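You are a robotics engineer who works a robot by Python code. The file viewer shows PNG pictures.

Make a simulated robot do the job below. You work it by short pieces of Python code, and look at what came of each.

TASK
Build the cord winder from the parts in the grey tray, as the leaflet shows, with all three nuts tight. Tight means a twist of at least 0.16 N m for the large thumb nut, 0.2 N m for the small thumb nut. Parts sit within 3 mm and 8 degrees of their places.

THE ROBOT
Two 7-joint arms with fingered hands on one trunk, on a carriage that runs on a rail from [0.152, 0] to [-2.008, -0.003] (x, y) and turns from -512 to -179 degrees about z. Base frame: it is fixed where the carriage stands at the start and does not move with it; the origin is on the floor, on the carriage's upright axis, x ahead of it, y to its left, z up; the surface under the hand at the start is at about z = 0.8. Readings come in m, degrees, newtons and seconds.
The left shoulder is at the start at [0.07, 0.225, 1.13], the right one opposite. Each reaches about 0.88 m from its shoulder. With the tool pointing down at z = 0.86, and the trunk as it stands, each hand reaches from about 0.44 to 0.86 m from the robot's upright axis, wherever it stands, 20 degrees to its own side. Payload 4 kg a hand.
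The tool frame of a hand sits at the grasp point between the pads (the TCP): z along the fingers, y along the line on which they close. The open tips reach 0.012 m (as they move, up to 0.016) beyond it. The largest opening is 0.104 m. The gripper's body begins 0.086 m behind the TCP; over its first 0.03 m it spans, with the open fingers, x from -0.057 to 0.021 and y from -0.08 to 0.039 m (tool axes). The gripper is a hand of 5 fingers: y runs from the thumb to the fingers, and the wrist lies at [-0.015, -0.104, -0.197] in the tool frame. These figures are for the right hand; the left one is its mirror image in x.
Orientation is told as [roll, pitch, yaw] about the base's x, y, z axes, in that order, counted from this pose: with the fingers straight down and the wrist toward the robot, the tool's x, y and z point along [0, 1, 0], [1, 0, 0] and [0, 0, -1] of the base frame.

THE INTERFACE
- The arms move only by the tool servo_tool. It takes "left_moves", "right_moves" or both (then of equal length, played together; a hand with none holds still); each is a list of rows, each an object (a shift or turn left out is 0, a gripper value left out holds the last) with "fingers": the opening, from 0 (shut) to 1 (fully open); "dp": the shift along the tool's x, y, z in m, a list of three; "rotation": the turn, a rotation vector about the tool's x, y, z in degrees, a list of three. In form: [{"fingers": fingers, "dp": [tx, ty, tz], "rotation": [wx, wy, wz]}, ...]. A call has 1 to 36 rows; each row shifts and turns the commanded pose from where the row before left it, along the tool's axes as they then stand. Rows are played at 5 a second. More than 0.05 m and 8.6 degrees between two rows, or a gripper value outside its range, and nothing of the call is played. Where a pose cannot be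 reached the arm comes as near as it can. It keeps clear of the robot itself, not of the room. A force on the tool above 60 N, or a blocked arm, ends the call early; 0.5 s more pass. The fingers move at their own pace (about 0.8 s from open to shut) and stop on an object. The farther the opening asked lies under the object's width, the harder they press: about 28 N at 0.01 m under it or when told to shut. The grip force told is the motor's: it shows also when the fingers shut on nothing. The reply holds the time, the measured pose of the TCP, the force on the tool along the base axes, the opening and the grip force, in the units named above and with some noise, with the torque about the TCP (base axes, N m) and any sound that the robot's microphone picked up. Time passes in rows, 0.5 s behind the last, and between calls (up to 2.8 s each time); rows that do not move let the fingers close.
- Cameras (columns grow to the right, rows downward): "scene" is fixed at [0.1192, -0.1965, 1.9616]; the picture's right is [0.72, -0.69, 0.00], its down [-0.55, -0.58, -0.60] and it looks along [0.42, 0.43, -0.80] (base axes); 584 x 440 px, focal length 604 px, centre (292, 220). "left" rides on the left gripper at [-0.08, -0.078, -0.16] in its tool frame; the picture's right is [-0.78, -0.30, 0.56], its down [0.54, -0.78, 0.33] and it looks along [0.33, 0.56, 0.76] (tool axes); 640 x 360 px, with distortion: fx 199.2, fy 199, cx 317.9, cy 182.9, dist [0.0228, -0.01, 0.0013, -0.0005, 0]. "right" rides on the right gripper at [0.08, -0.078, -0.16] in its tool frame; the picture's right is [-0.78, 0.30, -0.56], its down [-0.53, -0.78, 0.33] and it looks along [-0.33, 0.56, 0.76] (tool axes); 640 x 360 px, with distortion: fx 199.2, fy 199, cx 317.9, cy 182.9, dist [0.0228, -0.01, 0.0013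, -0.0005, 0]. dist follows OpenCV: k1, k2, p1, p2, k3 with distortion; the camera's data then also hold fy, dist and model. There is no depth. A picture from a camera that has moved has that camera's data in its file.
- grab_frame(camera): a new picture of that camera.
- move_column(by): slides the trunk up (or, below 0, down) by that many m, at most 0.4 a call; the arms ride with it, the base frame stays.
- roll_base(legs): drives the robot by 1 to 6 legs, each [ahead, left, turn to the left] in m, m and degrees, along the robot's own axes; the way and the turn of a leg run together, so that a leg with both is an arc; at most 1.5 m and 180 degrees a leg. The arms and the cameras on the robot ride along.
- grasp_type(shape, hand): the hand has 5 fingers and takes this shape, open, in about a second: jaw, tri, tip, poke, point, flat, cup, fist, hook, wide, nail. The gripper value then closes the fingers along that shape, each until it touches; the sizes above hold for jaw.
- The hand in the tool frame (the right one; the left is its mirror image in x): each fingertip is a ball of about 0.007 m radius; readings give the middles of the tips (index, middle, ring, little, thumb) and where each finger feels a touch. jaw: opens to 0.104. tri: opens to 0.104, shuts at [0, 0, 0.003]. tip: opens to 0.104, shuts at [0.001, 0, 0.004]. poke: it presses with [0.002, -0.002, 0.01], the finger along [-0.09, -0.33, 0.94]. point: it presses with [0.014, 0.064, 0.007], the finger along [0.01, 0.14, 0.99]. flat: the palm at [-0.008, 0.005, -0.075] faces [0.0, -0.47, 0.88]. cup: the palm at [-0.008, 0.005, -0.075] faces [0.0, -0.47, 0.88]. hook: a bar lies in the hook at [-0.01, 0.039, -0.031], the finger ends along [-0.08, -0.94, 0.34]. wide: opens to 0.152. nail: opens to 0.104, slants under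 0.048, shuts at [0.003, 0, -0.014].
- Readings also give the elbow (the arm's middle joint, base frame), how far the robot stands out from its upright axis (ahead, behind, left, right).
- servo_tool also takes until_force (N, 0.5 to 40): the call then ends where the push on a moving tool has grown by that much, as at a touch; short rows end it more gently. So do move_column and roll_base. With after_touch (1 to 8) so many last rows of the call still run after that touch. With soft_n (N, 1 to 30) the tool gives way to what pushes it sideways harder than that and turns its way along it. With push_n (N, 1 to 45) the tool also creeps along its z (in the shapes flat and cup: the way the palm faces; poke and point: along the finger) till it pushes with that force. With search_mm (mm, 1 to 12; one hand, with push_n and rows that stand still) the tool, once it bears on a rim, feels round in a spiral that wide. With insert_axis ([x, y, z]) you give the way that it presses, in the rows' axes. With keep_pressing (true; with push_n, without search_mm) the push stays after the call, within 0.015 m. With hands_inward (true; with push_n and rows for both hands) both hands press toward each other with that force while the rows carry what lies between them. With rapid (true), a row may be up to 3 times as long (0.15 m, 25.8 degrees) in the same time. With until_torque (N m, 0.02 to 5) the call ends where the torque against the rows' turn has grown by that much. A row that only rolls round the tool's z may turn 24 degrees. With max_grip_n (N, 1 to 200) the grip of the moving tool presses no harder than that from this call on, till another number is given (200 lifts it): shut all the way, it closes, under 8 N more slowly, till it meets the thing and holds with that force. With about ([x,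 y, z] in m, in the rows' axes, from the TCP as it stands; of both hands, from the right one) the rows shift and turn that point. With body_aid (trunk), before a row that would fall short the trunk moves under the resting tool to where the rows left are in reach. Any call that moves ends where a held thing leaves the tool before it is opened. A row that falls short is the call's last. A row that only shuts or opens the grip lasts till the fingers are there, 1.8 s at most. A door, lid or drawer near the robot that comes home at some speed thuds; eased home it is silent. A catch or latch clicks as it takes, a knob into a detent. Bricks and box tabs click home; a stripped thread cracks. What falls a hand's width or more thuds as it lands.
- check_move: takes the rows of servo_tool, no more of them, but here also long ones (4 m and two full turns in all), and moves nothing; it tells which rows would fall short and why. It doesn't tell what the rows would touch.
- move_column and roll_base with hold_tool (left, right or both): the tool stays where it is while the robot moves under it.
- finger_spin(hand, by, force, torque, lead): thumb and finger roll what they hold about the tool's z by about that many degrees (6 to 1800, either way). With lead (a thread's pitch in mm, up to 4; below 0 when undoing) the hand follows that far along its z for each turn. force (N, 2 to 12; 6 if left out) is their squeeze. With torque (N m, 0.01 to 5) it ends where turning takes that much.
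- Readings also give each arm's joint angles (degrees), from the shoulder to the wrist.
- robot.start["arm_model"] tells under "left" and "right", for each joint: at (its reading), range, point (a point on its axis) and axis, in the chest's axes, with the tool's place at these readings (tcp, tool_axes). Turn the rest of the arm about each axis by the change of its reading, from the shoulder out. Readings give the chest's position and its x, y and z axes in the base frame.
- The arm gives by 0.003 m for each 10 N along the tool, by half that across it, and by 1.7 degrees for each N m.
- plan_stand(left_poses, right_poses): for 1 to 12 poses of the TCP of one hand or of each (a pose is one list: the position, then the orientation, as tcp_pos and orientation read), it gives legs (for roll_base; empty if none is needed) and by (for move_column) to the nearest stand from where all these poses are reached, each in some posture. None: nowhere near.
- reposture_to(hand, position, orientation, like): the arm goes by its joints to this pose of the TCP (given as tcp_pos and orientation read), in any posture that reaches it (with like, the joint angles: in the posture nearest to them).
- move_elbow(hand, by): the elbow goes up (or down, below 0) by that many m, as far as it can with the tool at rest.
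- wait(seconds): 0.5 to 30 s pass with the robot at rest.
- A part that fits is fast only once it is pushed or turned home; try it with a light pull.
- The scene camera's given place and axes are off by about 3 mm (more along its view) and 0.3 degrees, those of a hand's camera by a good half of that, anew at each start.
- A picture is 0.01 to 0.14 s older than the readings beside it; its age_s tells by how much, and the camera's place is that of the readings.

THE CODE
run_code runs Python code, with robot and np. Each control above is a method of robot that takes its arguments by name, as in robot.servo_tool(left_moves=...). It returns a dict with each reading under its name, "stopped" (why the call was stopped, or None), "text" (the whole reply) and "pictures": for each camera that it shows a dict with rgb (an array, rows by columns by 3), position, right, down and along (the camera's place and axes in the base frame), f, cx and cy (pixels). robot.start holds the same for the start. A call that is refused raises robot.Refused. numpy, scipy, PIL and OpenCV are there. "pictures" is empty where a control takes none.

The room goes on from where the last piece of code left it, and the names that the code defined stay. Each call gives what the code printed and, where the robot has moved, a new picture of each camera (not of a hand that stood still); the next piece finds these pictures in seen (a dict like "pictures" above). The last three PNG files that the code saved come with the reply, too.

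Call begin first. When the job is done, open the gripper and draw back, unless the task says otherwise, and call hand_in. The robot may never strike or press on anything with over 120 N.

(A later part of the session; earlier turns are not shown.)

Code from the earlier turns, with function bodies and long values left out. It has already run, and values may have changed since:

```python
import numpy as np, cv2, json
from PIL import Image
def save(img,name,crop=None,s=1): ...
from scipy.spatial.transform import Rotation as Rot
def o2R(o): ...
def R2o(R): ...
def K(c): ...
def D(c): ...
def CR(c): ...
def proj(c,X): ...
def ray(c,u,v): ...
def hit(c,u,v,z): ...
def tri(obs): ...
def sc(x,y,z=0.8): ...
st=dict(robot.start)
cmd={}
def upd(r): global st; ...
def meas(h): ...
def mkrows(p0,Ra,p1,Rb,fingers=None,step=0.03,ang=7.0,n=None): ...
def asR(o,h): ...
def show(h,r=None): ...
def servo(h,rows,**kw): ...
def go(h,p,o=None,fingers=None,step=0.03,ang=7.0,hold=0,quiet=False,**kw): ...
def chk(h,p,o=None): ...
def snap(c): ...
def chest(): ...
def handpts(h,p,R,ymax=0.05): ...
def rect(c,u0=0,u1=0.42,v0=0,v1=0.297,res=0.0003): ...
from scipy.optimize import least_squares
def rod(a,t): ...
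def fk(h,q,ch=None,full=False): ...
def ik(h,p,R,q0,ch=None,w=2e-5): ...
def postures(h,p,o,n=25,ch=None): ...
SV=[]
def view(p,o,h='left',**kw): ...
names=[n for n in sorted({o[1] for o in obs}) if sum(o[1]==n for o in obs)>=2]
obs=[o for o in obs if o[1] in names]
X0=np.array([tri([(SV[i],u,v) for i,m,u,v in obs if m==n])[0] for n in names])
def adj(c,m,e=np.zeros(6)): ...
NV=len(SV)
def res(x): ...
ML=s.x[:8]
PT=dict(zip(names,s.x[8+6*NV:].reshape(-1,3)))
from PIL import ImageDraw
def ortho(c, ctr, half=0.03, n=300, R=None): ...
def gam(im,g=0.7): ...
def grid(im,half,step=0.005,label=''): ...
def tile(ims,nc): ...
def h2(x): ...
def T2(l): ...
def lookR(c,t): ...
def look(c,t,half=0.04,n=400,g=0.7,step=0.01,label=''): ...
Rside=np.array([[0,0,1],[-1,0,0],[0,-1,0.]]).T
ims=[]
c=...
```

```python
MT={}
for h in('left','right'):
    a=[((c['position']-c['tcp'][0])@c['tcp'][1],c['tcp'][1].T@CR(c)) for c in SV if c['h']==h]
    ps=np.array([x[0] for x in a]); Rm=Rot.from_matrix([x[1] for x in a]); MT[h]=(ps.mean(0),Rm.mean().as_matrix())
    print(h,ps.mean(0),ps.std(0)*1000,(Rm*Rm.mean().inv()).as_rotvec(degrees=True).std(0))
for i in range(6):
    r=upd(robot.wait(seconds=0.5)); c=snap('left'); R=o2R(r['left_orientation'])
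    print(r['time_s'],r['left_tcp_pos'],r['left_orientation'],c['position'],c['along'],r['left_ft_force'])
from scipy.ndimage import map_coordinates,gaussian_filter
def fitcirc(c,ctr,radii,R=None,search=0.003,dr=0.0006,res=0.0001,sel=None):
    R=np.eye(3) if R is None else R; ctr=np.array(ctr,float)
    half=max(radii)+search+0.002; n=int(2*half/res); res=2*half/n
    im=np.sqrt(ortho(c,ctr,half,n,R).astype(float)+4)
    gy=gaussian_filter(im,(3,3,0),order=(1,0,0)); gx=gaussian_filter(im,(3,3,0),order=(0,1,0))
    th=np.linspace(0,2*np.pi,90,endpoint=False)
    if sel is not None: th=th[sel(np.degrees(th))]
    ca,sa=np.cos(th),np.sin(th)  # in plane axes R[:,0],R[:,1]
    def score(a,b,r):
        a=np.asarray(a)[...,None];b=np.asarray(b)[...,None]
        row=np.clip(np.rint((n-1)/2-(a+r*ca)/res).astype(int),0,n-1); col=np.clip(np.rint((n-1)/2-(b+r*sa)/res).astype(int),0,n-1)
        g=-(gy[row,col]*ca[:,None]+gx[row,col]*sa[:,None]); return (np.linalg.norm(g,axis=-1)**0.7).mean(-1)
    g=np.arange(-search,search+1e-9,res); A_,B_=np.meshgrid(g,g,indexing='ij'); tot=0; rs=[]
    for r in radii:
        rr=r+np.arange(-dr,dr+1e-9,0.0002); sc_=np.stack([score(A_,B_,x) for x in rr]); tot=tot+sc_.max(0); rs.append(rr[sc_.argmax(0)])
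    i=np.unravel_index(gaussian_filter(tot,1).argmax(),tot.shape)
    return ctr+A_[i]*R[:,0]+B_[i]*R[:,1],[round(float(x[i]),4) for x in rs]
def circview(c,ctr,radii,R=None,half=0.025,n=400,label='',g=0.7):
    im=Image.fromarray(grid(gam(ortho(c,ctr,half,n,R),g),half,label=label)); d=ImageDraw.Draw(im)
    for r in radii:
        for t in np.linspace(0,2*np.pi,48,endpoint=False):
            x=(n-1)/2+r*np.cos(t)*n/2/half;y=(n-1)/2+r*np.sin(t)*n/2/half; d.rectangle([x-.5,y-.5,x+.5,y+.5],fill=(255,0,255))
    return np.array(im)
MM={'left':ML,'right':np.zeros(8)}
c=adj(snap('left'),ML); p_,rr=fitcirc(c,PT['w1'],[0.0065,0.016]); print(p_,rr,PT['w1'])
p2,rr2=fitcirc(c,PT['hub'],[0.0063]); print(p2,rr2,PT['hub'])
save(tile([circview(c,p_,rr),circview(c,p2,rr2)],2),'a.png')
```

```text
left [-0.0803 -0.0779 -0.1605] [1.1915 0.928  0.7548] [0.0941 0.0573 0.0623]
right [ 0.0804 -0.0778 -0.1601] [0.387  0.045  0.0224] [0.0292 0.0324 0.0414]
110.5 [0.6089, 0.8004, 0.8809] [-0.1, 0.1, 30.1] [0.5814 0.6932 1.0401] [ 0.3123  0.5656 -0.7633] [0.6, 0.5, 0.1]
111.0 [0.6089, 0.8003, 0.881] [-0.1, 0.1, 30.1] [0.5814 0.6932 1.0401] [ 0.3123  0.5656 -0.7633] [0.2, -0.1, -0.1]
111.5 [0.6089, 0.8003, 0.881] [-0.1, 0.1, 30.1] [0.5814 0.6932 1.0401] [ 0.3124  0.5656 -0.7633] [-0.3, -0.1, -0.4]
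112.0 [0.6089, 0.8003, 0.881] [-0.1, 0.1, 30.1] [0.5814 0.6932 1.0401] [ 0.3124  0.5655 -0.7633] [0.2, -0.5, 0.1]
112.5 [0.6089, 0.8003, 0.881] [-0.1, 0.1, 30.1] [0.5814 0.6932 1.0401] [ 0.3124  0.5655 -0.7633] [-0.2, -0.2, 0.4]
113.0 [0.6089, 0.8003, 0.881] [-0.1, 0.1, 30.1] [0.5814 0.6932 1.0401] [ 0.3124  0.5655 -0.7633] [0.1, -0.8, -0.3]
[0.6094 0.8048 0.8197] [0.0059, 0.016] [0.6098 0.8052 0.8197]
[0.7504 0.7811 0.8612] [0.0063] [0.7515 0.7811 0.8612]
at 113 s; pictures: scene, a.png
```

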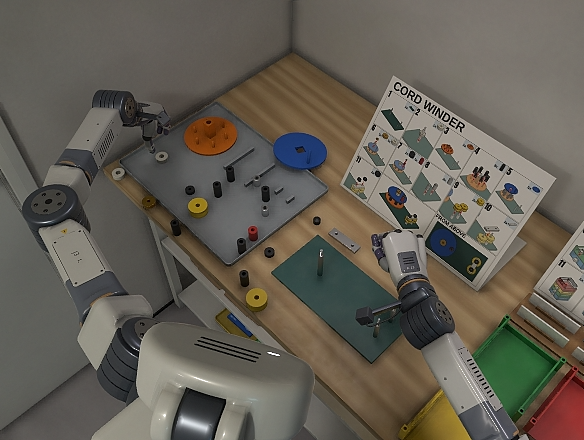

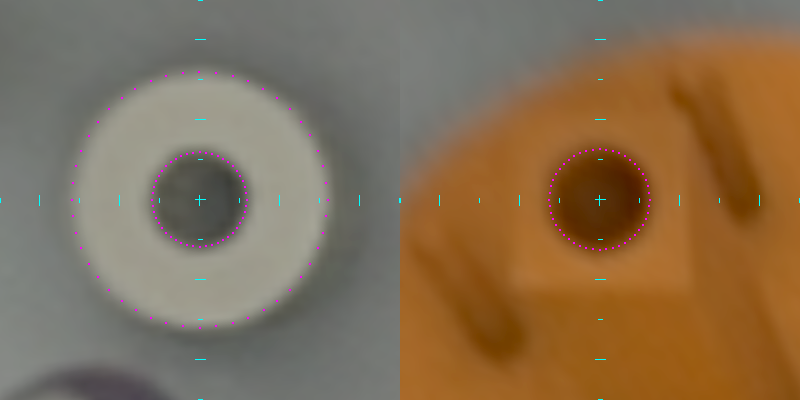

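```python
def camtool(c,h):
    R=CR(c)@MT[h][1].T; return c['position']-R@MT[h][0],R
for h in MT: MT[h]=(np.array([-0.08 if h=='left' else 0.08,-0.078,-0.16]),MT[h][1])
for c in SV:
    p_,R_=camtool(c,c['h']); print(c['h'],c['cmd'][0],'read-cmd',((c['tcp'][0]-c['cmd'][0])*1000).round(1),'cam-cmd',((p_-c['cmd'][0])*1000).round(1),'ang read',(R2o(c['tcp'][1])-R2o(c['cmd'][1])).round(2),'ang cam',(R2o(R_)-R2o(c['cmd'][1])).round(2))
print(camtool(snap('left'),'left')[0],cmd['left'][0])
SVraw=SV[:NV]
def fromread(c):
    d=dict(c); p_,R_=c['tcp']; d['position']=p_+R_@MT[c['h']][0]; d['right'],d['down'],d['along']=(R_@MT[c['h']][1]).T; return d
def fromcmd(c):
    d=dict(c); p_,R_=c['cmd']; d['position']=p_+R_@MT[c['h']][0]; d['right'],d['down'],d['along']=(R_@MT[c['h']][1]).T; return d
for nm,cs in (('cam',SVraw),('read',[fromread(c) for c in SVraw]),('cmd',[fromcmd(c) for c in SVraw])):
    def res2(x):
        m=x[:8]; X=x[8:].reshape(-1,3); out=[]
        for i in range(NV):
            c=adj(cs[i],m); oo=[o for o in obs if o[0]==i]
            out.append(((proj(c,[X[names.index(o[1])] for o in oo])-np.array([o[2:] for o in oo]))/0.35).ravel())
        return np.r_[np.concatenate(out),m[:3]/0.002,m[3:6]/np.radians(0.2),m[6:]/0.05]
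    s2=least_squares(res2,np.r_[np.zeros(8),X0.ravel()],x_scale='jac',loss='soft_l1'); print(nm,s2.cost,s2.x[:3]*1000,np.degrees(s2.x[3:6]))
```

```text
left [0.7  0.17 0.96] read-cmd [1.5 0.3 0.5] cam-cmd [ 0.9 -0.5  0.2] ang read [-0.1 -0.1  0.3] ang cam [-0.14 -0.23  0.17]
left [0.68 0.33 0.96] read-cmd [-0.8 -0.1 -0.1] cam-cmd [-1.7  0.6  1.4] ang read [-0.1 -0.1  0.2] ang cam [-0.18 -0.14  0.16]
left [0.64 0.47 0.95] read-cmd [-0.7  0.8  1.8] cam-cmd [-0.2  0.3  2. ] ang read [-0.2 -0.1  0.2] ang cam [-0.14 -0.21  0.2 ]
left [0.58 0.6  0.95] read-cmd [-0.4  2.5  1.2] cam-cmd [0.1 1.4 1.5] ang read [-0.1 -0.1  0.2] ang cam [-0.04 -0.15  0.26]
left [0.7  0.62 0.96] read-cmd [-0.3  1.9  2.4] cam-cmd [ 0.9 -0.1  2.3] ang read [-0.1  0.  -0.1] ang cam [-0.02  0.02 -0.02]
left [0.77 0.66 0.98] read-cmd [1.4 0.4 0.5] cam-cmd [1.6 0.4 2.2] ang read [ 0.2 -0.1  0.2] ang cam [ 0.19 -0.14  0.15]
left [0.7  0.77 0.97] read-cmd [0.7 1.3 1.1] cam-cmd [-0.8  0.8  1.8] ang read [ 0.   0.  -0.1] ang cam [ 0.03  0.13 -0.07]
left [0.53 0.76 0.95] read-cmd [2.2 0.  0. ] cam-cmd [1.8 1.8 1. ] ang read [ 0.2 -0.2  0.1] ang cam [ 0.11 -0.04  0.1 ]
left [0.52 0.5  0.95] read-cmd [1.4 1.4 2.9] cam-cmd [2.  0.6 2.8] ang read [ 0.1 -0.1  0.3] ang cam [ 0.09 -0.03  0.34]
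right [0.68 0.08 0.97] read-cmd [ 2.4 -0.6  0.1] cam-cmd [ 1.9 -0.3  0.1] ang read [ 0.  -0.1 -0.2] ang cam [-0.01 -0.07 -0.25]
right [0.72 0.17 0.97] read-cmd [ 0.4  2.3 -1.2] cam-cmd [ 0.4  2.5 -0.9] ang read [ 0.3 -0.  -0.4] ang cam [ 0.29 -0.03 -0.34]
[0.6084 0.8011 0.8797] [0.61 0.8  0.88]
cam 120.63134370548127 [-1.4323  0.2187  1.2046] [-0.1737 -0.1661 -0.043 ]
read 113.51545455465683 [-2.9002 -1.2743  3.7622] [-0.3628 -0.0117 -0.0835]
cmd 184.42497151022593 [-0.6647 -0.9461  0.92  ] [-0.1087 -0.1998 -0.3781]
at 113 s; pictures: none, as the robot has not moved
```

```python
def avgcam(c):
    h=c['h']; p1,R1=camtool(c,h); p2,R2=c['tcp']; p_=(p1+p2)/2; R_=Rot.from_matrix([R1,R2]).mean().as_matrix()
    d=dict(c); d['position']=p_+R_@MT[h][0]; d['right'],d['down'],d['along']=(R_@MT[h][1]).T; d['tool']=(p_,R_); return d
cs=[avgcam(c) for c in SVraw]
s2=least_squares(res2,np.r_[np.zeros(8),X0.ravel()],x_scale='jac',loss='soft_l1'); print('avg',s2.cost,s2.x[:3]*1000,np.degrees(s2.x[3:6]))
PT2=dict(zip(names,s2.x[8:].reshape(-1,3)))
for n in names: print(n,PT2[n],((PT2[n]-PT[n])*1000).round(1))
```

```text
avg 94.08017814535759 [-2.1103 -0.4871  2.1521] [-0.2319 -0.0927 -0.0671]
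A [0.5805 0.3561 0.8115] [ 0.7  0.9 -0.1]
B [0.7297 0.3569 0.808 ] [ 1.4  0.9 -2.1]
D [0.7296 0.0574 0.8105] [ 1.1  1.  -1. ]
LBL [0.8823 0.4269 0.8051] [ 2.9  1.4 -2.5]
LBR [0.873  0.009  0.8069] [ 1.5  1.2 -2.1]
LTL [1.0266 0.4259 1.067 ] [ 2.8  2.5 -3. ]
br1 [0.7631 0.3292 0.8101] [ 2.1  0.6 -2.2]
br2 [0.7658 0.2795 0.8097] [ 1.2  0.8 -1.2]
brass [0.4995 0.7097 0.816 ] [ 0.4  1.1 -1. ]
hub [0.7526 0.7831 0.8588] [ 1.1  2.  -2.4]
nut1 [0.5943 0.667  0.8196] [ 0.6  1.4 -1.1]
nut2 [0.6129 0.3976 0.8158] [ 0.9  0.9 -0.9]
pB [0.6795 0.0919 0.8846] [ 1.2  1.2 -0.6]
post [0.6543 0.2775 0.9068] [ 1.   1.  -0.3]
red [0.6159 0.4574 0.8379] [ 1.   1.4 -1.4]
ro1 [0.5735 0.6084 0.8284] [ 0.7  1.4 -0.9]
ro2 [0.5099 0.3251 0.8259] [1.  1.  0.3]
s1 [0.6942 0.6305 0.847 ] [ 0.5  1.4 -1.2]
s2 [0.6394 0.6142 0.8475] [ 0.6  1.3 -0.5]
s3 [0.7143 0.5224 0.8475] [ 0.5  1.3 -0.2]
s5 [0.5718 0.446  0.8449] [ 0.8  1.3 -1.6]
s6 [0.5223 0.3797 0.8435] [0.9 1.1 0.1]
sp1 [0.7307 0.5726 0.8316] [ 0.6  1.3 -0.9]
sp2 [0.6838 0.4895 0.8305] [ 1.3  1.6 -1.6]
w1 [0.61   0.806  0.8195] [ 0.2  0.8 -0.2]
w2 [0.4987 0.8422 0.8113] [ 0.2  1.2 -1.5]
at 113 s; pictures: none, as the robot has not moved
```

```python
MM['left']=s2.x[:8].copy(); PT.update(PT2)
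def cam(h):
    c=snap(h); c['h']=h; c['tcp']=meas(h); c['cmd']=cmd[h]; c['tips']=np.array(st[h+'_fingertips']); c['raw']=dict(c); d=adj(avgcam(c),MM[h]); return d
def rel(h,d,**kw): return go(h,cmd[h][0]+np.array(d),**kw)
def touch(h,dz,f=2.5,step=0.002,**kw): return go(h,cmd[h][0]+[0,0,-dz],step=step,until_force=f,**kw)
go('left',[0.6100,0.8055,0.832],hold=2); c=cam('left'); CW=[c]
p_,rr=fitcirc(c,PT['w1'],[0.0065,0.016]); print(p_,rr,'in tool',(p_-c['tool'][0])@c['tool'][1])
im1=circview(c,p_,rr,half=0.04)
r=touch('left',0.02); print(r['text'])
c=cam('left'); CW.append(c); p_,rr=fitcirc(c,PT['w1'],[0.0065,0.016]); print(p_,rr,'in tool',(p_-c['tool'][0])@c['tool'][1],c['tool'][0])
save(tile([im1,circview(c,p_,rr,half=0.04)],2),'a.png')
```

```text
left t 114.0 p [0.61, 0.8046, 0.8328] o [-0.1, 0.1, 30.1] F [0.5, 0.7, -0.1] T [0.03, 0.02, -0.04] gap 0.0493 gf 0.0 stop None
[0.6103 0.8059 0.8195] [0.0061, 0.016] in tool [0.0006 0.0011 0.0135]
left t 116.7 p [0.6099, 0.8055, 0.8164] o [-0.1, 0.1, 30.1] F [0.4, -0.6, 0.0] T [0.0, -0.03, -0.02] gap 0.0494 gf 0.1 stop stopped in row 10 (left hand): the force on the tool changed by as much as was asked; the commanded pose now lies on the row's line, as far along as the tool got
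time_s: 116.7
left_tcp_pos: [0.6099, 0.8055, 0.8164]
left_orientation: [-0.1, 0.1, 30.1]
left_ft_force: [0.4, -0.6, 0.0]
left_ft_torque: [0.0, -0.03, -0.02]
left_finger_gap: 0.0494
left_finger_force: 0.1
left_shape: tri
left_fingertips: [[-0.0088, 0.032, 0.0037], [0.0085, 0.0323, 0.0039], [0.025, -0.0075, -0.056], [0.037, -0.0084, -0.0613], [-0.0005, -0.0327, 0.0031]]
left_joint angles: [47.3, 78.1, -56.9, 41.7, 99.6, -41.8, -13.2]
left_elbow: [0.2814, 0.5539, 1.0775]
right_tcp_pos: [0.7201, 0.1722, 0.9688]
right_orientation: [0.3, -45.0, 54.6]
right_ft_force: [-0.1, -0.4, -0.1]
right_ft_torque: [0.01, 0.03, 0.01]
right_finger_gap: 0.0
right_finger_force: 0.0
right_shape: fist
right_fingertips: [[0.0047, -0.0056, -0.0576], [-0.0102, -0.0071, -0.0582], [-0.0247, -0.0102, -0.0636], [-0.037, -0.0098, -0.0662], [0.0202, 0.018, -0.0191]]
right_joint angles: [61.7, 17.4, -71.9, 98.0, -160.5, 27.1, -135.9]
right_elbow: [0.504, -0.3074, 0.9766]
left joints allow a turn about the tool's z of: [20.0, -80.0]
trunk travel left (down, up): [-0.625, 0.315]
robot x, y, heading: [0.1407, -0.0003, 0.2]
stands out: [0.616, 2.368, 0.871, 0.375]
chest position: [0.1399, 0.001, 1.1299]
chest axes: [[1.0, -0.0001, 0.0001], [0.0001, 1.0, 0.0002], [-0.0001, -0.0002, 1.0]]
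stopped in row 10 (left hand): the force on the tool changed by as much as was asked; the commanded pose now lies on the row's line, as far along as the tool got
[0.6107 0.8056 0.8195] [0.0061, 0.016] in tool [-0.0006  0.0008 -0.0028] [0.6097 0.8057 0.8167]
at 117 s; pictures: scene, left, a.png
```

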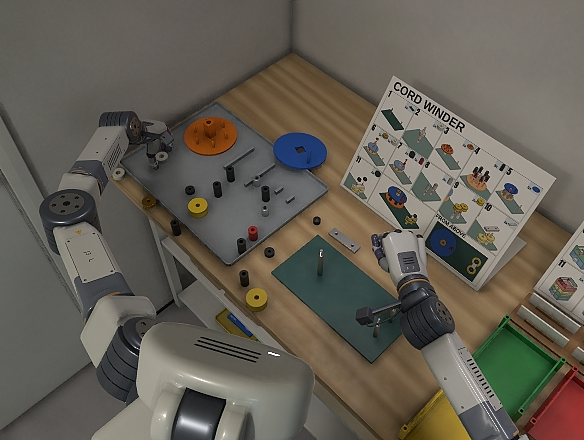

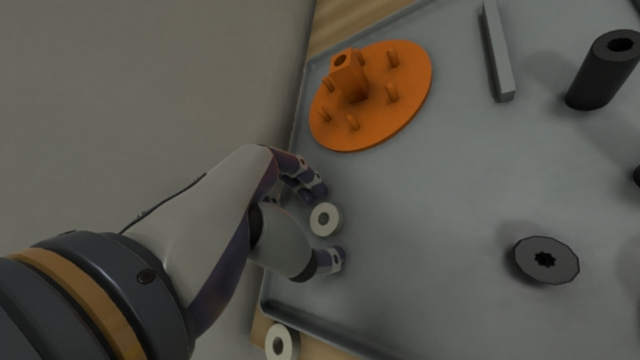

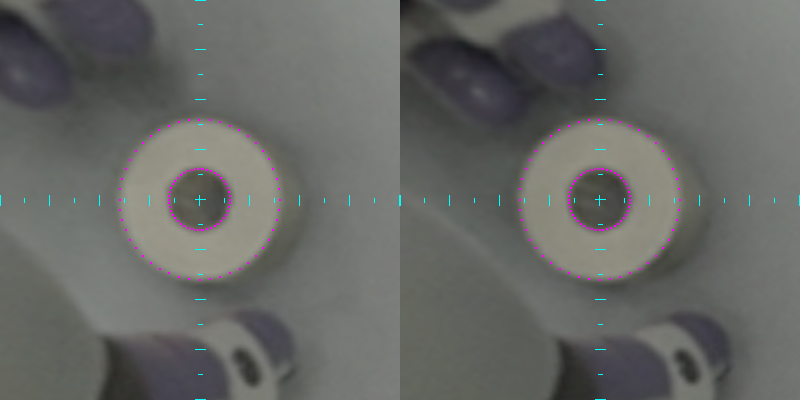

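```python
def grip(h,f=0.0,n=12,hold=3):
    r=servo(h,[{'fingers':f}]+[{}]*hold,max_grip_n=n); show(h,r); print(r[h+'_fingertips'],[ (k,v) for k,v in r.items() if 'touch' in k or 'sound' in k or 'feel' in k]); return r
rel('left',[0,0,0.001])
r=grip('left',0.0,12)
c=cam('left'); p_,rr=fitcirc(c,PT['w1'],[0.0063,0.016]); print(p_,rr,'in tool',(p_-c['tool'][0])@c['tool'][1]); im1=circview(c,p_,rr,half=0.04)
pin=(p_-c['tool'][0])@c['tool'][1]
rel('left',[0,0,0.03],step=0.008,hold=2)
c=cam('left'); tp,tR=c['tool']; p_,rr=fitcirc(c,tp+tR@pin,[0.0063,0.016]); print(p_,rr,'in tool',(p_-tp)@tR)
save(tile([im1,circview(c,p_,rr,half=0.04)],2),'a.png')
```

```text
left t 117.4 p [0.6102, 0.8061, 0.8173] o [-0.1, 0.1, 30.1] F [-0.8, 0.1, 0.6] T [0.03, -0.05, -0.01] gap 0.05 gf 0.0 stop None
left t 119.5 p [0.6102, 0.8061, 0.8173] o [-0.1, 0.1, 30.1] F [-1.3, -1.0, -0.1] T [-0.01, 0.0, -0.02] gap 0.0221 gf 12.1 stop None
[[-0.0083, 0.0187, 0.0036], [0.0091, 0.017, 0.0029], [0.0252, -0.0078, -0.0611], [0.0365, -0.0075, -0.068], [-0.0006, -0.0192, 0.0029]] [('left_touch', [[-0.0085, 0.0153, 0.0034], [0.0056, 0.0123, 0.0068], None, None, [-0.001, -0.0138, 0.0028]])]
[0.6119 0.8053 0.8195] [0.0061, 0.0158] in tool [-0.0011  0.0008 -0.0025]
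left t 120.9 p [0.6091, 0.8058, 0.8462] o [-0.1, 0.1, 30.1] F [0.9, 0.2, -0.1] T [0.03, -0.01, 0.01] gap 0.0218 gf 11.3 stop None
[0.6101 0.8059 0.849 ] [0.0061, 0.0156] in tool [-0.0011  0.0009 -0.0025]
at 121 s; pictures: scene, left, a.png
```

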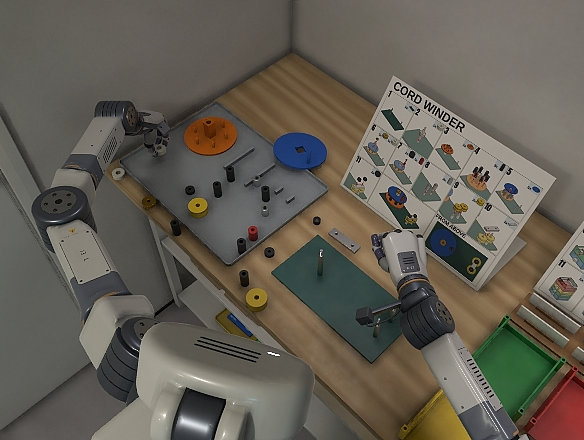

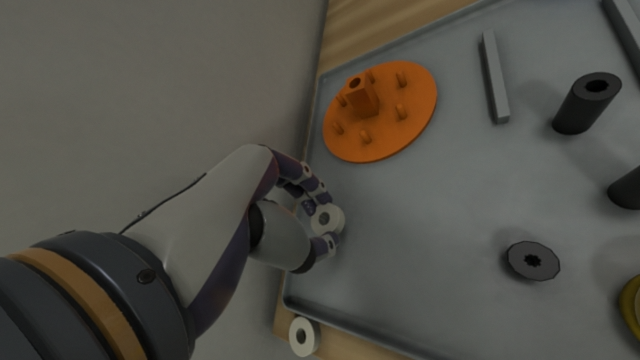

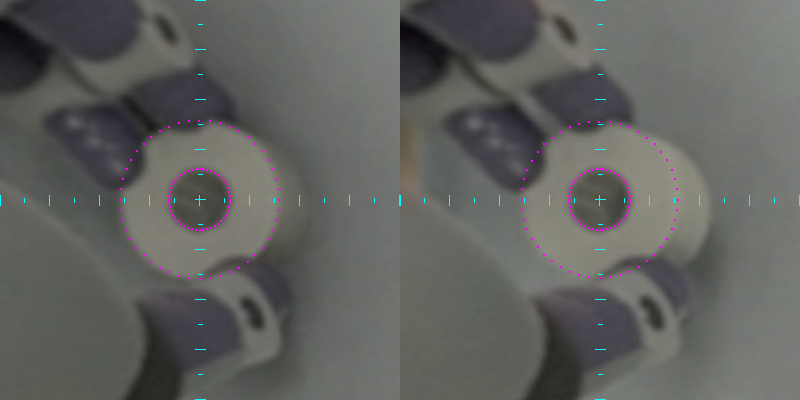

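```python
pin=(p_-tp)@tR
go('left',[0.61,0.74,0.95],[0,0,25])
go('left',[0.654,0.40,0.97],[0,0,0])
go('left',np.array([0.6543,0.2775,0.935])-np.r_[(o2R([0,0,0])@pin)[:2],0],[0,0,0],hold=3); print(st['left_joint angles'])
c=cam('left'); tp,tR=c['tool']; p_,rr=fitcirc(c,tp+tR@pin,[0.0063,0.016]); print(p_,rr,'in tool',(p_-tp)@tR)
cr=cam('right')
save(tile([circview(c,p_,rr,half=0.04,n=600),look(cr,[0.654,0.2775,0.91],0.04,600)],2),'a.png')
```

```text
left t 122.4 p [0.61, 0.7407, 0.9491] o [0.4, 0.1, 24.9] F [0.0, 1.3, -0.1] T [0.03, 0.0, 0.01] gap 0.0209 gf 11.6 stop None
left t 125.3 p [0.6544, 0.3981, 0.9704] o [0.1, 0.0, 0.1] F [-0.1, -0.4, -0.6] T [-0.01, -0.01, 0.01] gap 0.0208 gf 12.1 stop None
left t 127.0 p [0.6543, 0.277, 0.9335] o [0.1, 0.0, 0.1] F [0.8, -0.6, 0.3] T [0.01, 0.02, 0.01] gap 0.0204 gf 11.6 stop None
[57.1, 66.0, -52.0, 124.0, 54.1, -80.3, 52.2]
[0.6543 0.2765 0.9358] [0.0061, 0.0158] in tool [-0.0013  0.0002 -0.0025]
at 127 s; pictures: scene, left, a.png
```

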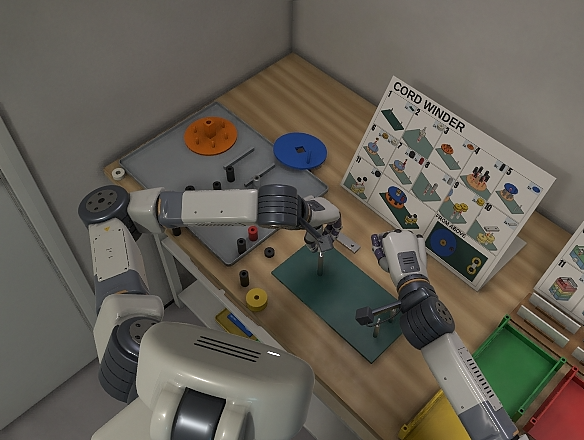

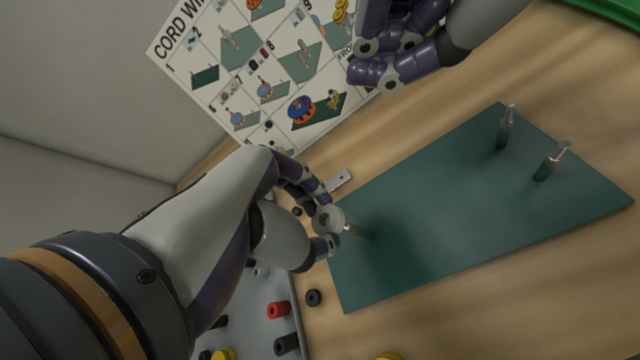

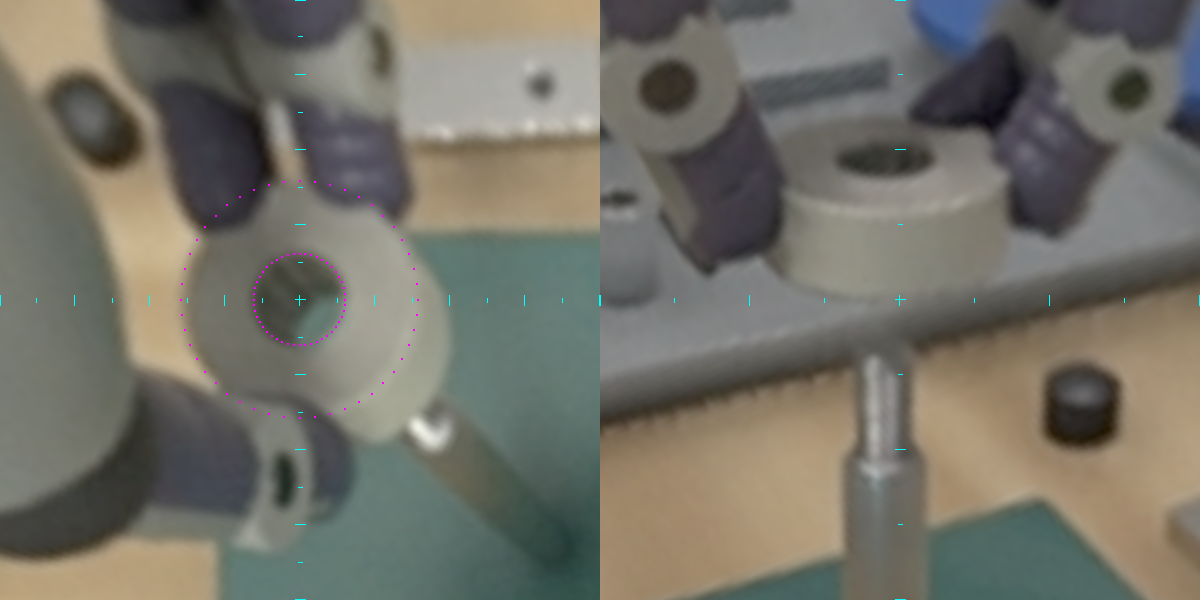

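```python
rel('left',[0,0.001,-0.008])
r=touch('left',0.045,f=4,step=0.003)
c=cam('left'); tp,tR=c['tool']; p_,rr=fitcirc(c,tp+tR@pin,[0.0063,0.016]); print(p_,rr,'in tool',(p_-tp)@tR)
cr=cam('right')
save(tile([circview(c,p_,rr,half=0.04,n=600),look(cr,[0.654,0.2775,0.89],0.05,600)],2),'a.png')
```

```text
left t 127.6 p [0.6526, 0.2799, 0.9253] o [0.1, 0.1, 0.2] F [-0.2, 0.0, 0.0] T [0.0, 0.01, 0.04] gap 0.0204 gf 11.7 stop None
left t 131.0 p [0.6533, 0.2789, 0.8818] o [0.1, 0.1, 0.2] F [-0.4, -1.1, 0.7] T [0.01, 0.0, 0.01] gap 0.0205 gf 12.1 stop None
[0.6546 0.277  0.8844] [0.0063, 0.0154] in tool [-0.002   0.0009 -0.0025]
at 131 s; pictures: scene, left, a.png
```

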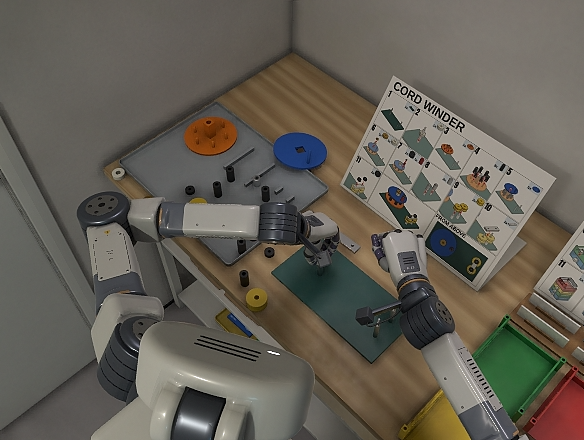

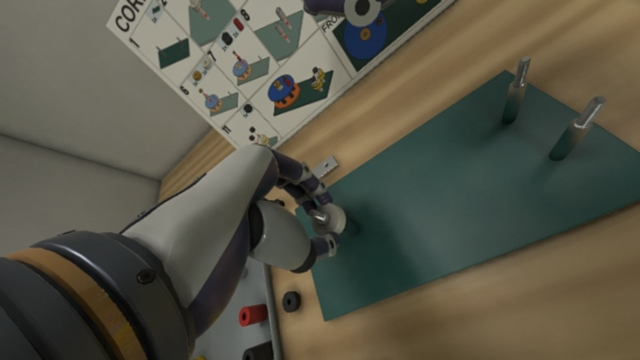

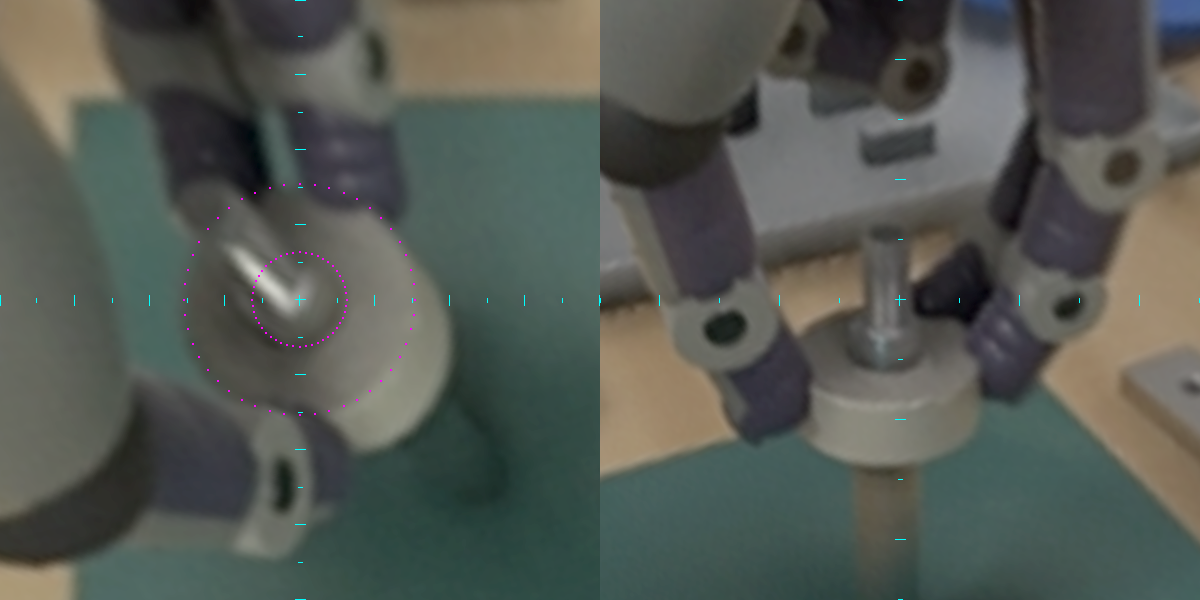

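```python
r=touch('left',0.058,f=3,step=0.003); print(r.get('left_touch'))
cr=cam('right')
save(look(cr,[0.654,0.2775,0.87],0.07,800),'a.png')
```

```text
left t 135.5 p [0.6539, 0.2798, 0.8219] o [0.1, 0.0, 0.1] F [1.9, -2.1, 0.5] T [-0.02, 0.0, 0.01] gap 0.0213 gf 11.9 stop None
[[-0.0079, 0.0138, 0.0042], [0.0063, 0.0128, 0.0065], None, None, [-0.0019, -0.0139, 0.0028]]
at 135 s; pictures: scene, left, a.png
```

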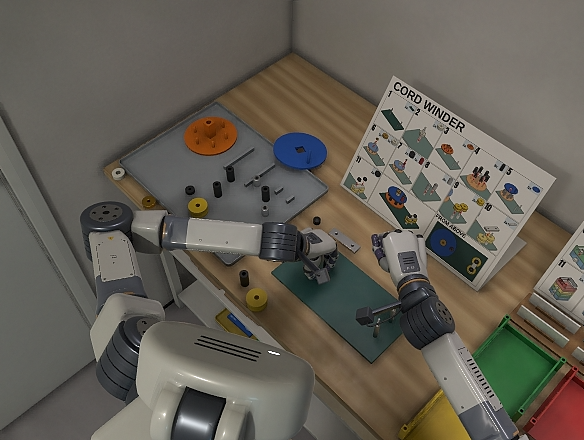

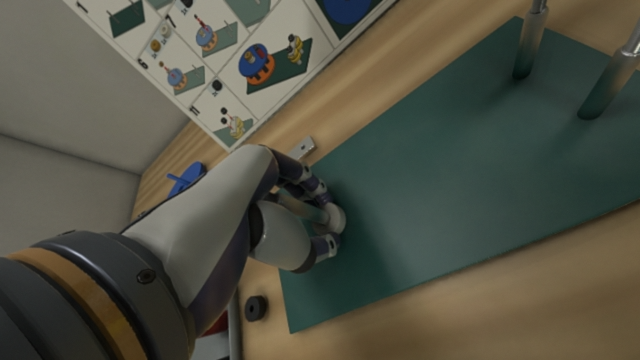

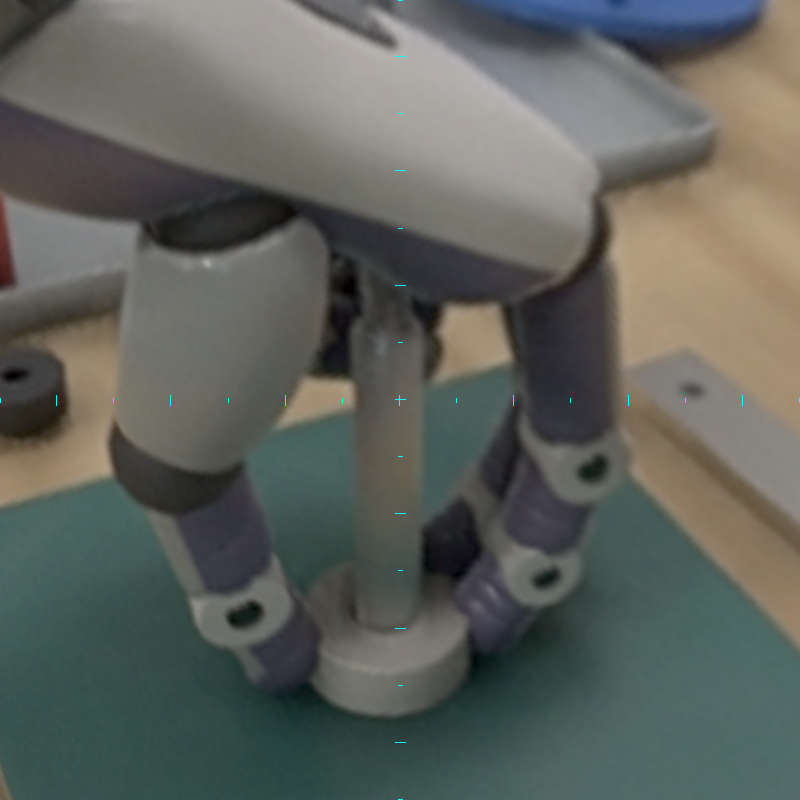

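```python
r=servo('left',[{'fingers':0.45}]+[{}]*2); show('left')
rel('left',[0,0,0.115],step=0.015,hold=2)
c=cam('left'); CP=[c]; p_,rr=fitcirc(c,[0.6543,0.2775,0.823],[0.016]); print(p_,rr)
cr=cam('right')
save(tile([circview(c,p_,rr,half=0.04,n=600),look(cr,[0.654,0.2775,0.86],0.06,600)],2),'a.png')
```

```text
left t 137.2 p [0.6533, 0.281, 0.8231] o [0.1, 0.1, 0.1] F [0.3, -0.6, 0.7] T [-0.01, 0.0, 0.0] gap 0.0464 gf 0.0 stop None
left t 139.3 p [0.6524, 0.2782, 0.9386] o [0.1, 0.0, 0.1] F [-0.3, -0.6, -0.2] T [0.02, -0.02, 0.0] gap 0.0464 gf 0.0 stop None
[0.6544 0.2776 0.823 ] [0.0164]
at 139 s; pictures: scene, left, a.png
```

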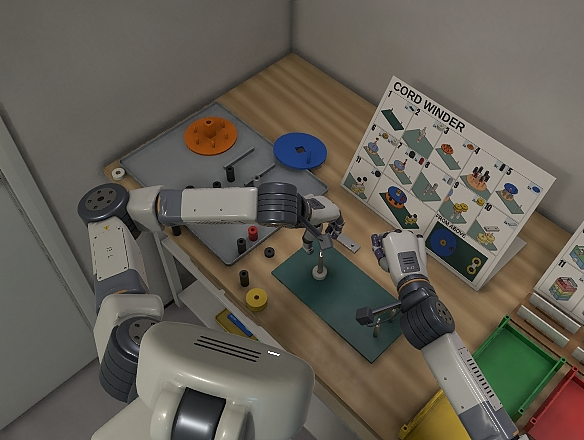

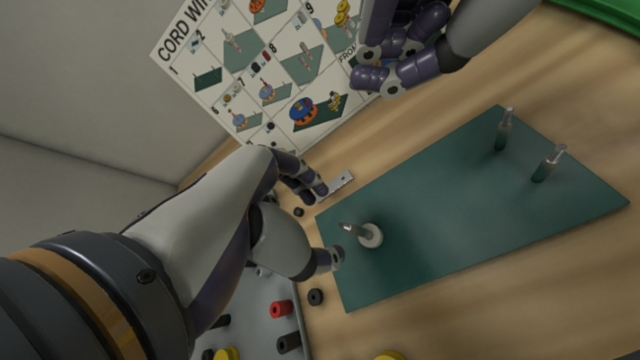

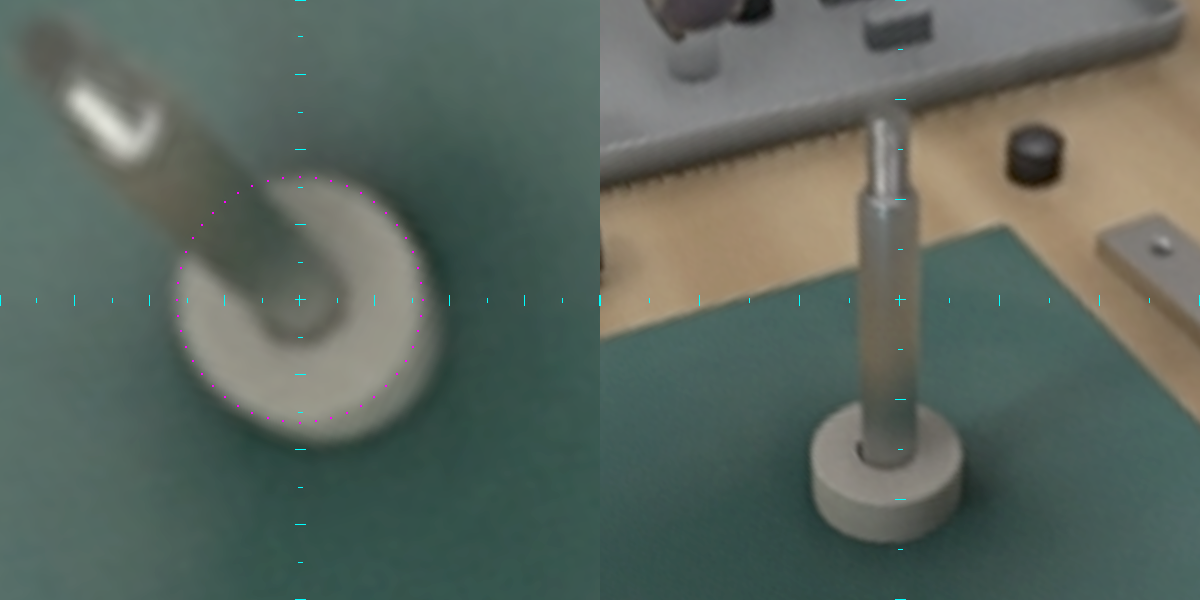

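```python
go('left',[0.66,0.40,0.98],[0,0,10])
go('left',[0.70,0.66,0.96],[-10,0,55]); print(st['left_joint angles'])
for o_ in ([-15,0,90],[-22,0,90],[-28,0,90],[-20,-6,90]):
    for dz in (0,-0.09):
        cp,cR=chest(); q,e=ik('left',np.array([0.751,0.783,0.851]),o2R(o_),np.array(st['left_joint angles']),(cp+[0,0,dz],cR)); print(o_,dz,q.round(0),round(e,4))
```

```text
left t 140.8 p [0.6596, 0.4, 0.9797] o [0.2, -0.2, 10.0] F [1.3, -0.4, 0.6] T [0.01, 0.05, 0.01] gap 0.0464 gf 0.1 stop None
left t 143.1 p [0.7016, 0.6582, 0.9586] o [-10.1, -0.1, 55.1] F [-0.3, -0.2, 0.3] T [0.0, 0.0, 0.0] gap 0.0464 gf 0.0 stop None
[60.3, 79.0, -49.7, 77.2, 58.2, -69.2, 56.5]
[-15, 0, 90] 0 [ 77.  46. -61.   8.  45. -51.  65.] 0.0015
[-15, 0, 90] -0.09 [ 83.  52. -59.  20.  40. -63.  66.] 0.0001
[-22, 0, 90] 0 [ 66.  57. -54.  29.  43. -52.  77.] 0.0
[-22, 0, 90] -0.09 [ 74.  60. -53.  35.  41. -62.  74.] 0.0
[-28, 0, 90] 0 [ 59.  61. -51.  37.  43. -48.  84.] 0.0
[-28, 0, 90] -0.09 [ 68.  64. -50.  43.  42. -59.  80.] 0.0
[-20, -6, 90] 0 [ 64.  57. -56.  35.  35. -53.  84.] 0.0
[-20, -6, 90] -0.09 [ 72.  61. -55.  41.  35. -63.  79.] 0.0
at 143 s; pictures: scene, left
```

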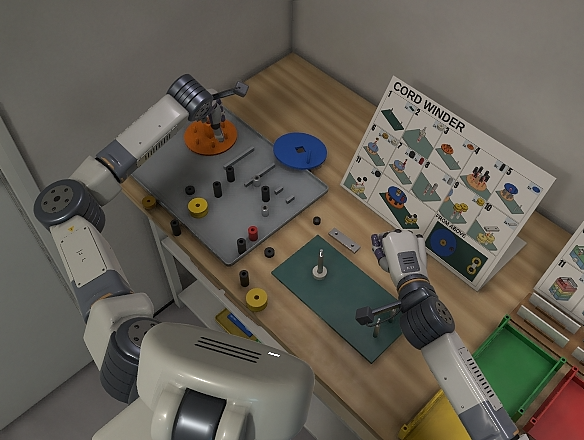

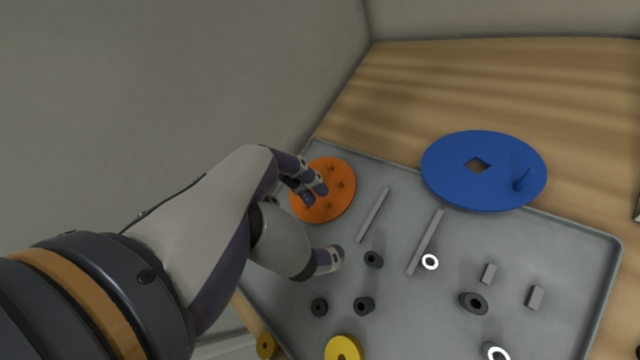

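```python
CB=[cam('left')]
print(chk('left',[0.751,0.783,0.89],[-22,0,90]))
go('left',[0.74,0.76,0.92],[-22,0,90],fingers=0.42)
go('left',[0.751,0.783,0.885],[-22,0,90],hold=3); print(st['left_joint angles'])
c=cam('left'); p_,rr=fitcirc(c,PT['hub'],[0.0063]); print(p_,rr,c['tool'][0],R2o(c['tool'][1]))
p2,rr2=fitcirc(c,[p_[0],p_[1],0.812],[0.070],search=0.004,dr=0.001,res=0.0002); print(p2,rr2)
save(tile([circview(c,p_,rr,half=0.025,n=600),circview(c,p2,rr2,half=0.08,n=600)],2),'a.png')
```

```text
every row is in reach
left fingertips at the last pose, as now bent (base frame): [[0.76, 0.815, 0.89], [0.744, 0.814, 0.884], [0.706, 0.776, 0.932], [0.693, 0.775, 0.934], [0.751, 0.752, 0.888]]
left t 144.7 p [0.7415, 0.7603, 0.9206] o [-22.1, -0.1, 90.1] F [0.7, -0.5, -1.2] T [0.05, -0.05, 0.0] gap 0.0433 gf 0.0 stop None
left t 145.7 p [0.7512, 0.7818, 0.8857] o [-22.1, -0.2, 90.1] F [-1.1, -0.2, 0.5] T [-0.02, 0.03, 0.01] gap 0.0433 gf 0.1 stop None
[66.3, 58.1, -48.1, 33.7, 38.6, -57.1, 76.0]
[0.751  0.7802 0.8588] [0.0065] [0.7504 0.7822 0.8857] [-22.1676  -0.1546  90.0405]
[0.7512 0.78   0.812 ] [0.0698]
at 146 s; pictures: scene, left, a.png
```

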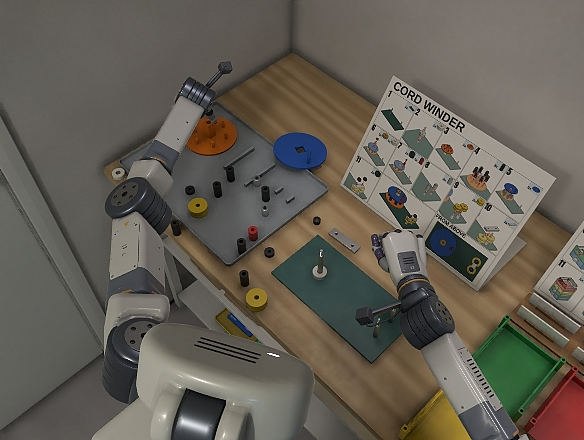

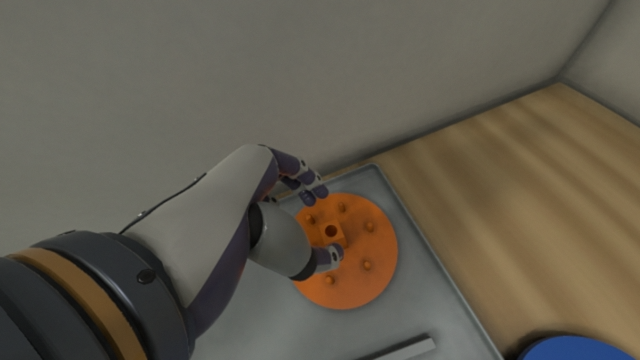

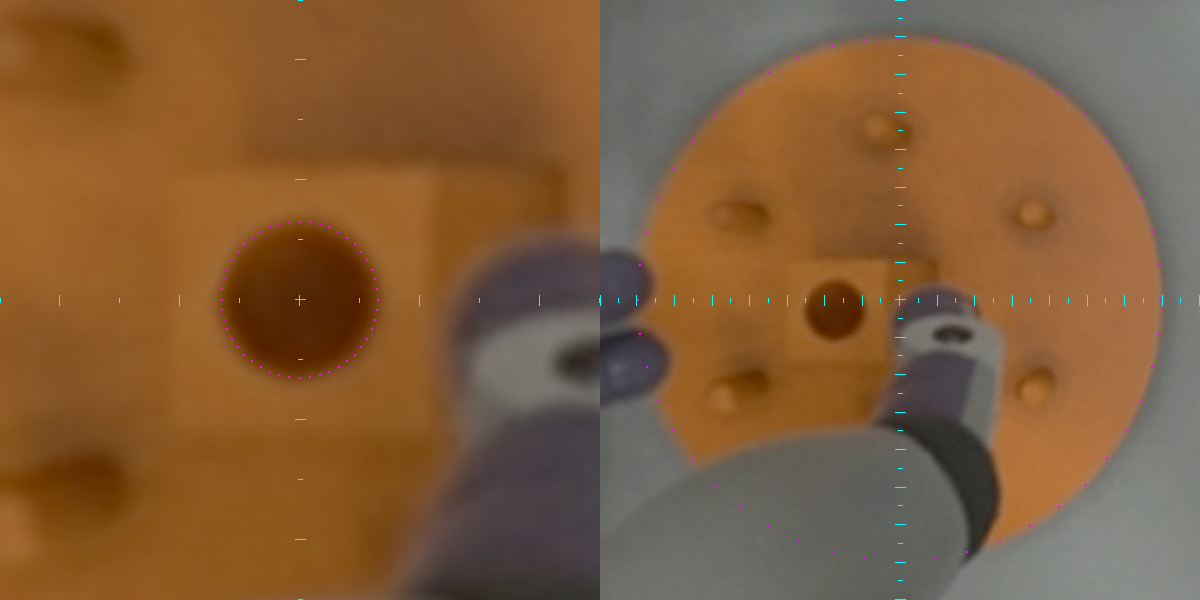

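```python
go('left',[0.7505,0.7815,0.850],step=0.005,until_force=4,hold=0)
r=grip('left',0.0,20)
c=cam('left'); tp,tR=c['tool']; p_,rr=fitcirc(c,[0.751,0.78,0.8588],[0.0064]); print(p_,rr,'in tool',(p_-tp)@tR); pin=(p_-tp)@tR; Rin=tR.T.copy()
im1=circview(c,p_,rr,half=0.04,n=600)
rel('left',[0,0,0.03],step=0.006,hold=3)
c=cam('left'); tp,tR=c['tool']; p_,rr=fitcirc(c,tp+tR@pin,[0.0064]); print(p_,rr,'in tool',(p_-tp)@tR)
p2,rr2=fitcirc(c,p_-[0,0,0.047],[0.070],search=0.008,dr=0.001,res=0.0002); print(p2,rr2)
save(tile([im1,circview(c,p2,rr2,half=0.08,n=600)],2),'a.png')
```

```text
left t 147.7 p [0.7503, 0.7798, 0.8523] o [-22.1, -0.2, 90.0] F [-0.2, 0.5, 0.0] T [-0.02, -0.02, 0.01] gap 0.0433 gf 0.0 stop None
left t 150.1 p [0.7503, 0.7801, 0.8521] o [-22.1, -0.2, 90.1] F [-0.4, 0.2, -0.4] T [0.01, 0.0, 0.02] gap 0.0172 gf 20.1 stop None
[[-0.0085, 0.0148, 0.0035], [0.0087, 0.0153, 0.0023], [0.025, -0.0066, -0.0638], [0.0364, -0.0074, -0.0687], [0.0001, -0.0168, 0.002]] [('left_touch', [[-0.009, 0.0107, 0.004], [0.0084, 0.0112, 0.0036], None, None, [-0.0005, -0.0108, 0.003]])]
[0.7507 0.7807 0.8588] [0.0064] in tool [-0.0036  0.0002 -0.0062]
left t 151.8 p [0.7492, 0.7825, 0.8801] o [-22.1, -0.2, 90.1] F [0.4, 0.4, -1.2] T [0.0, 0.03, 0.02] gap 0.0172 gf 20.0 stop None
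[0.7499 0.7833 0.8879] [0.0064] in tool [-0.0038  0.0003 -0.0061]
[0.7497 0.7827 0.8409] [0.07]
at 152 s; pictures: scene, left, a.png
```

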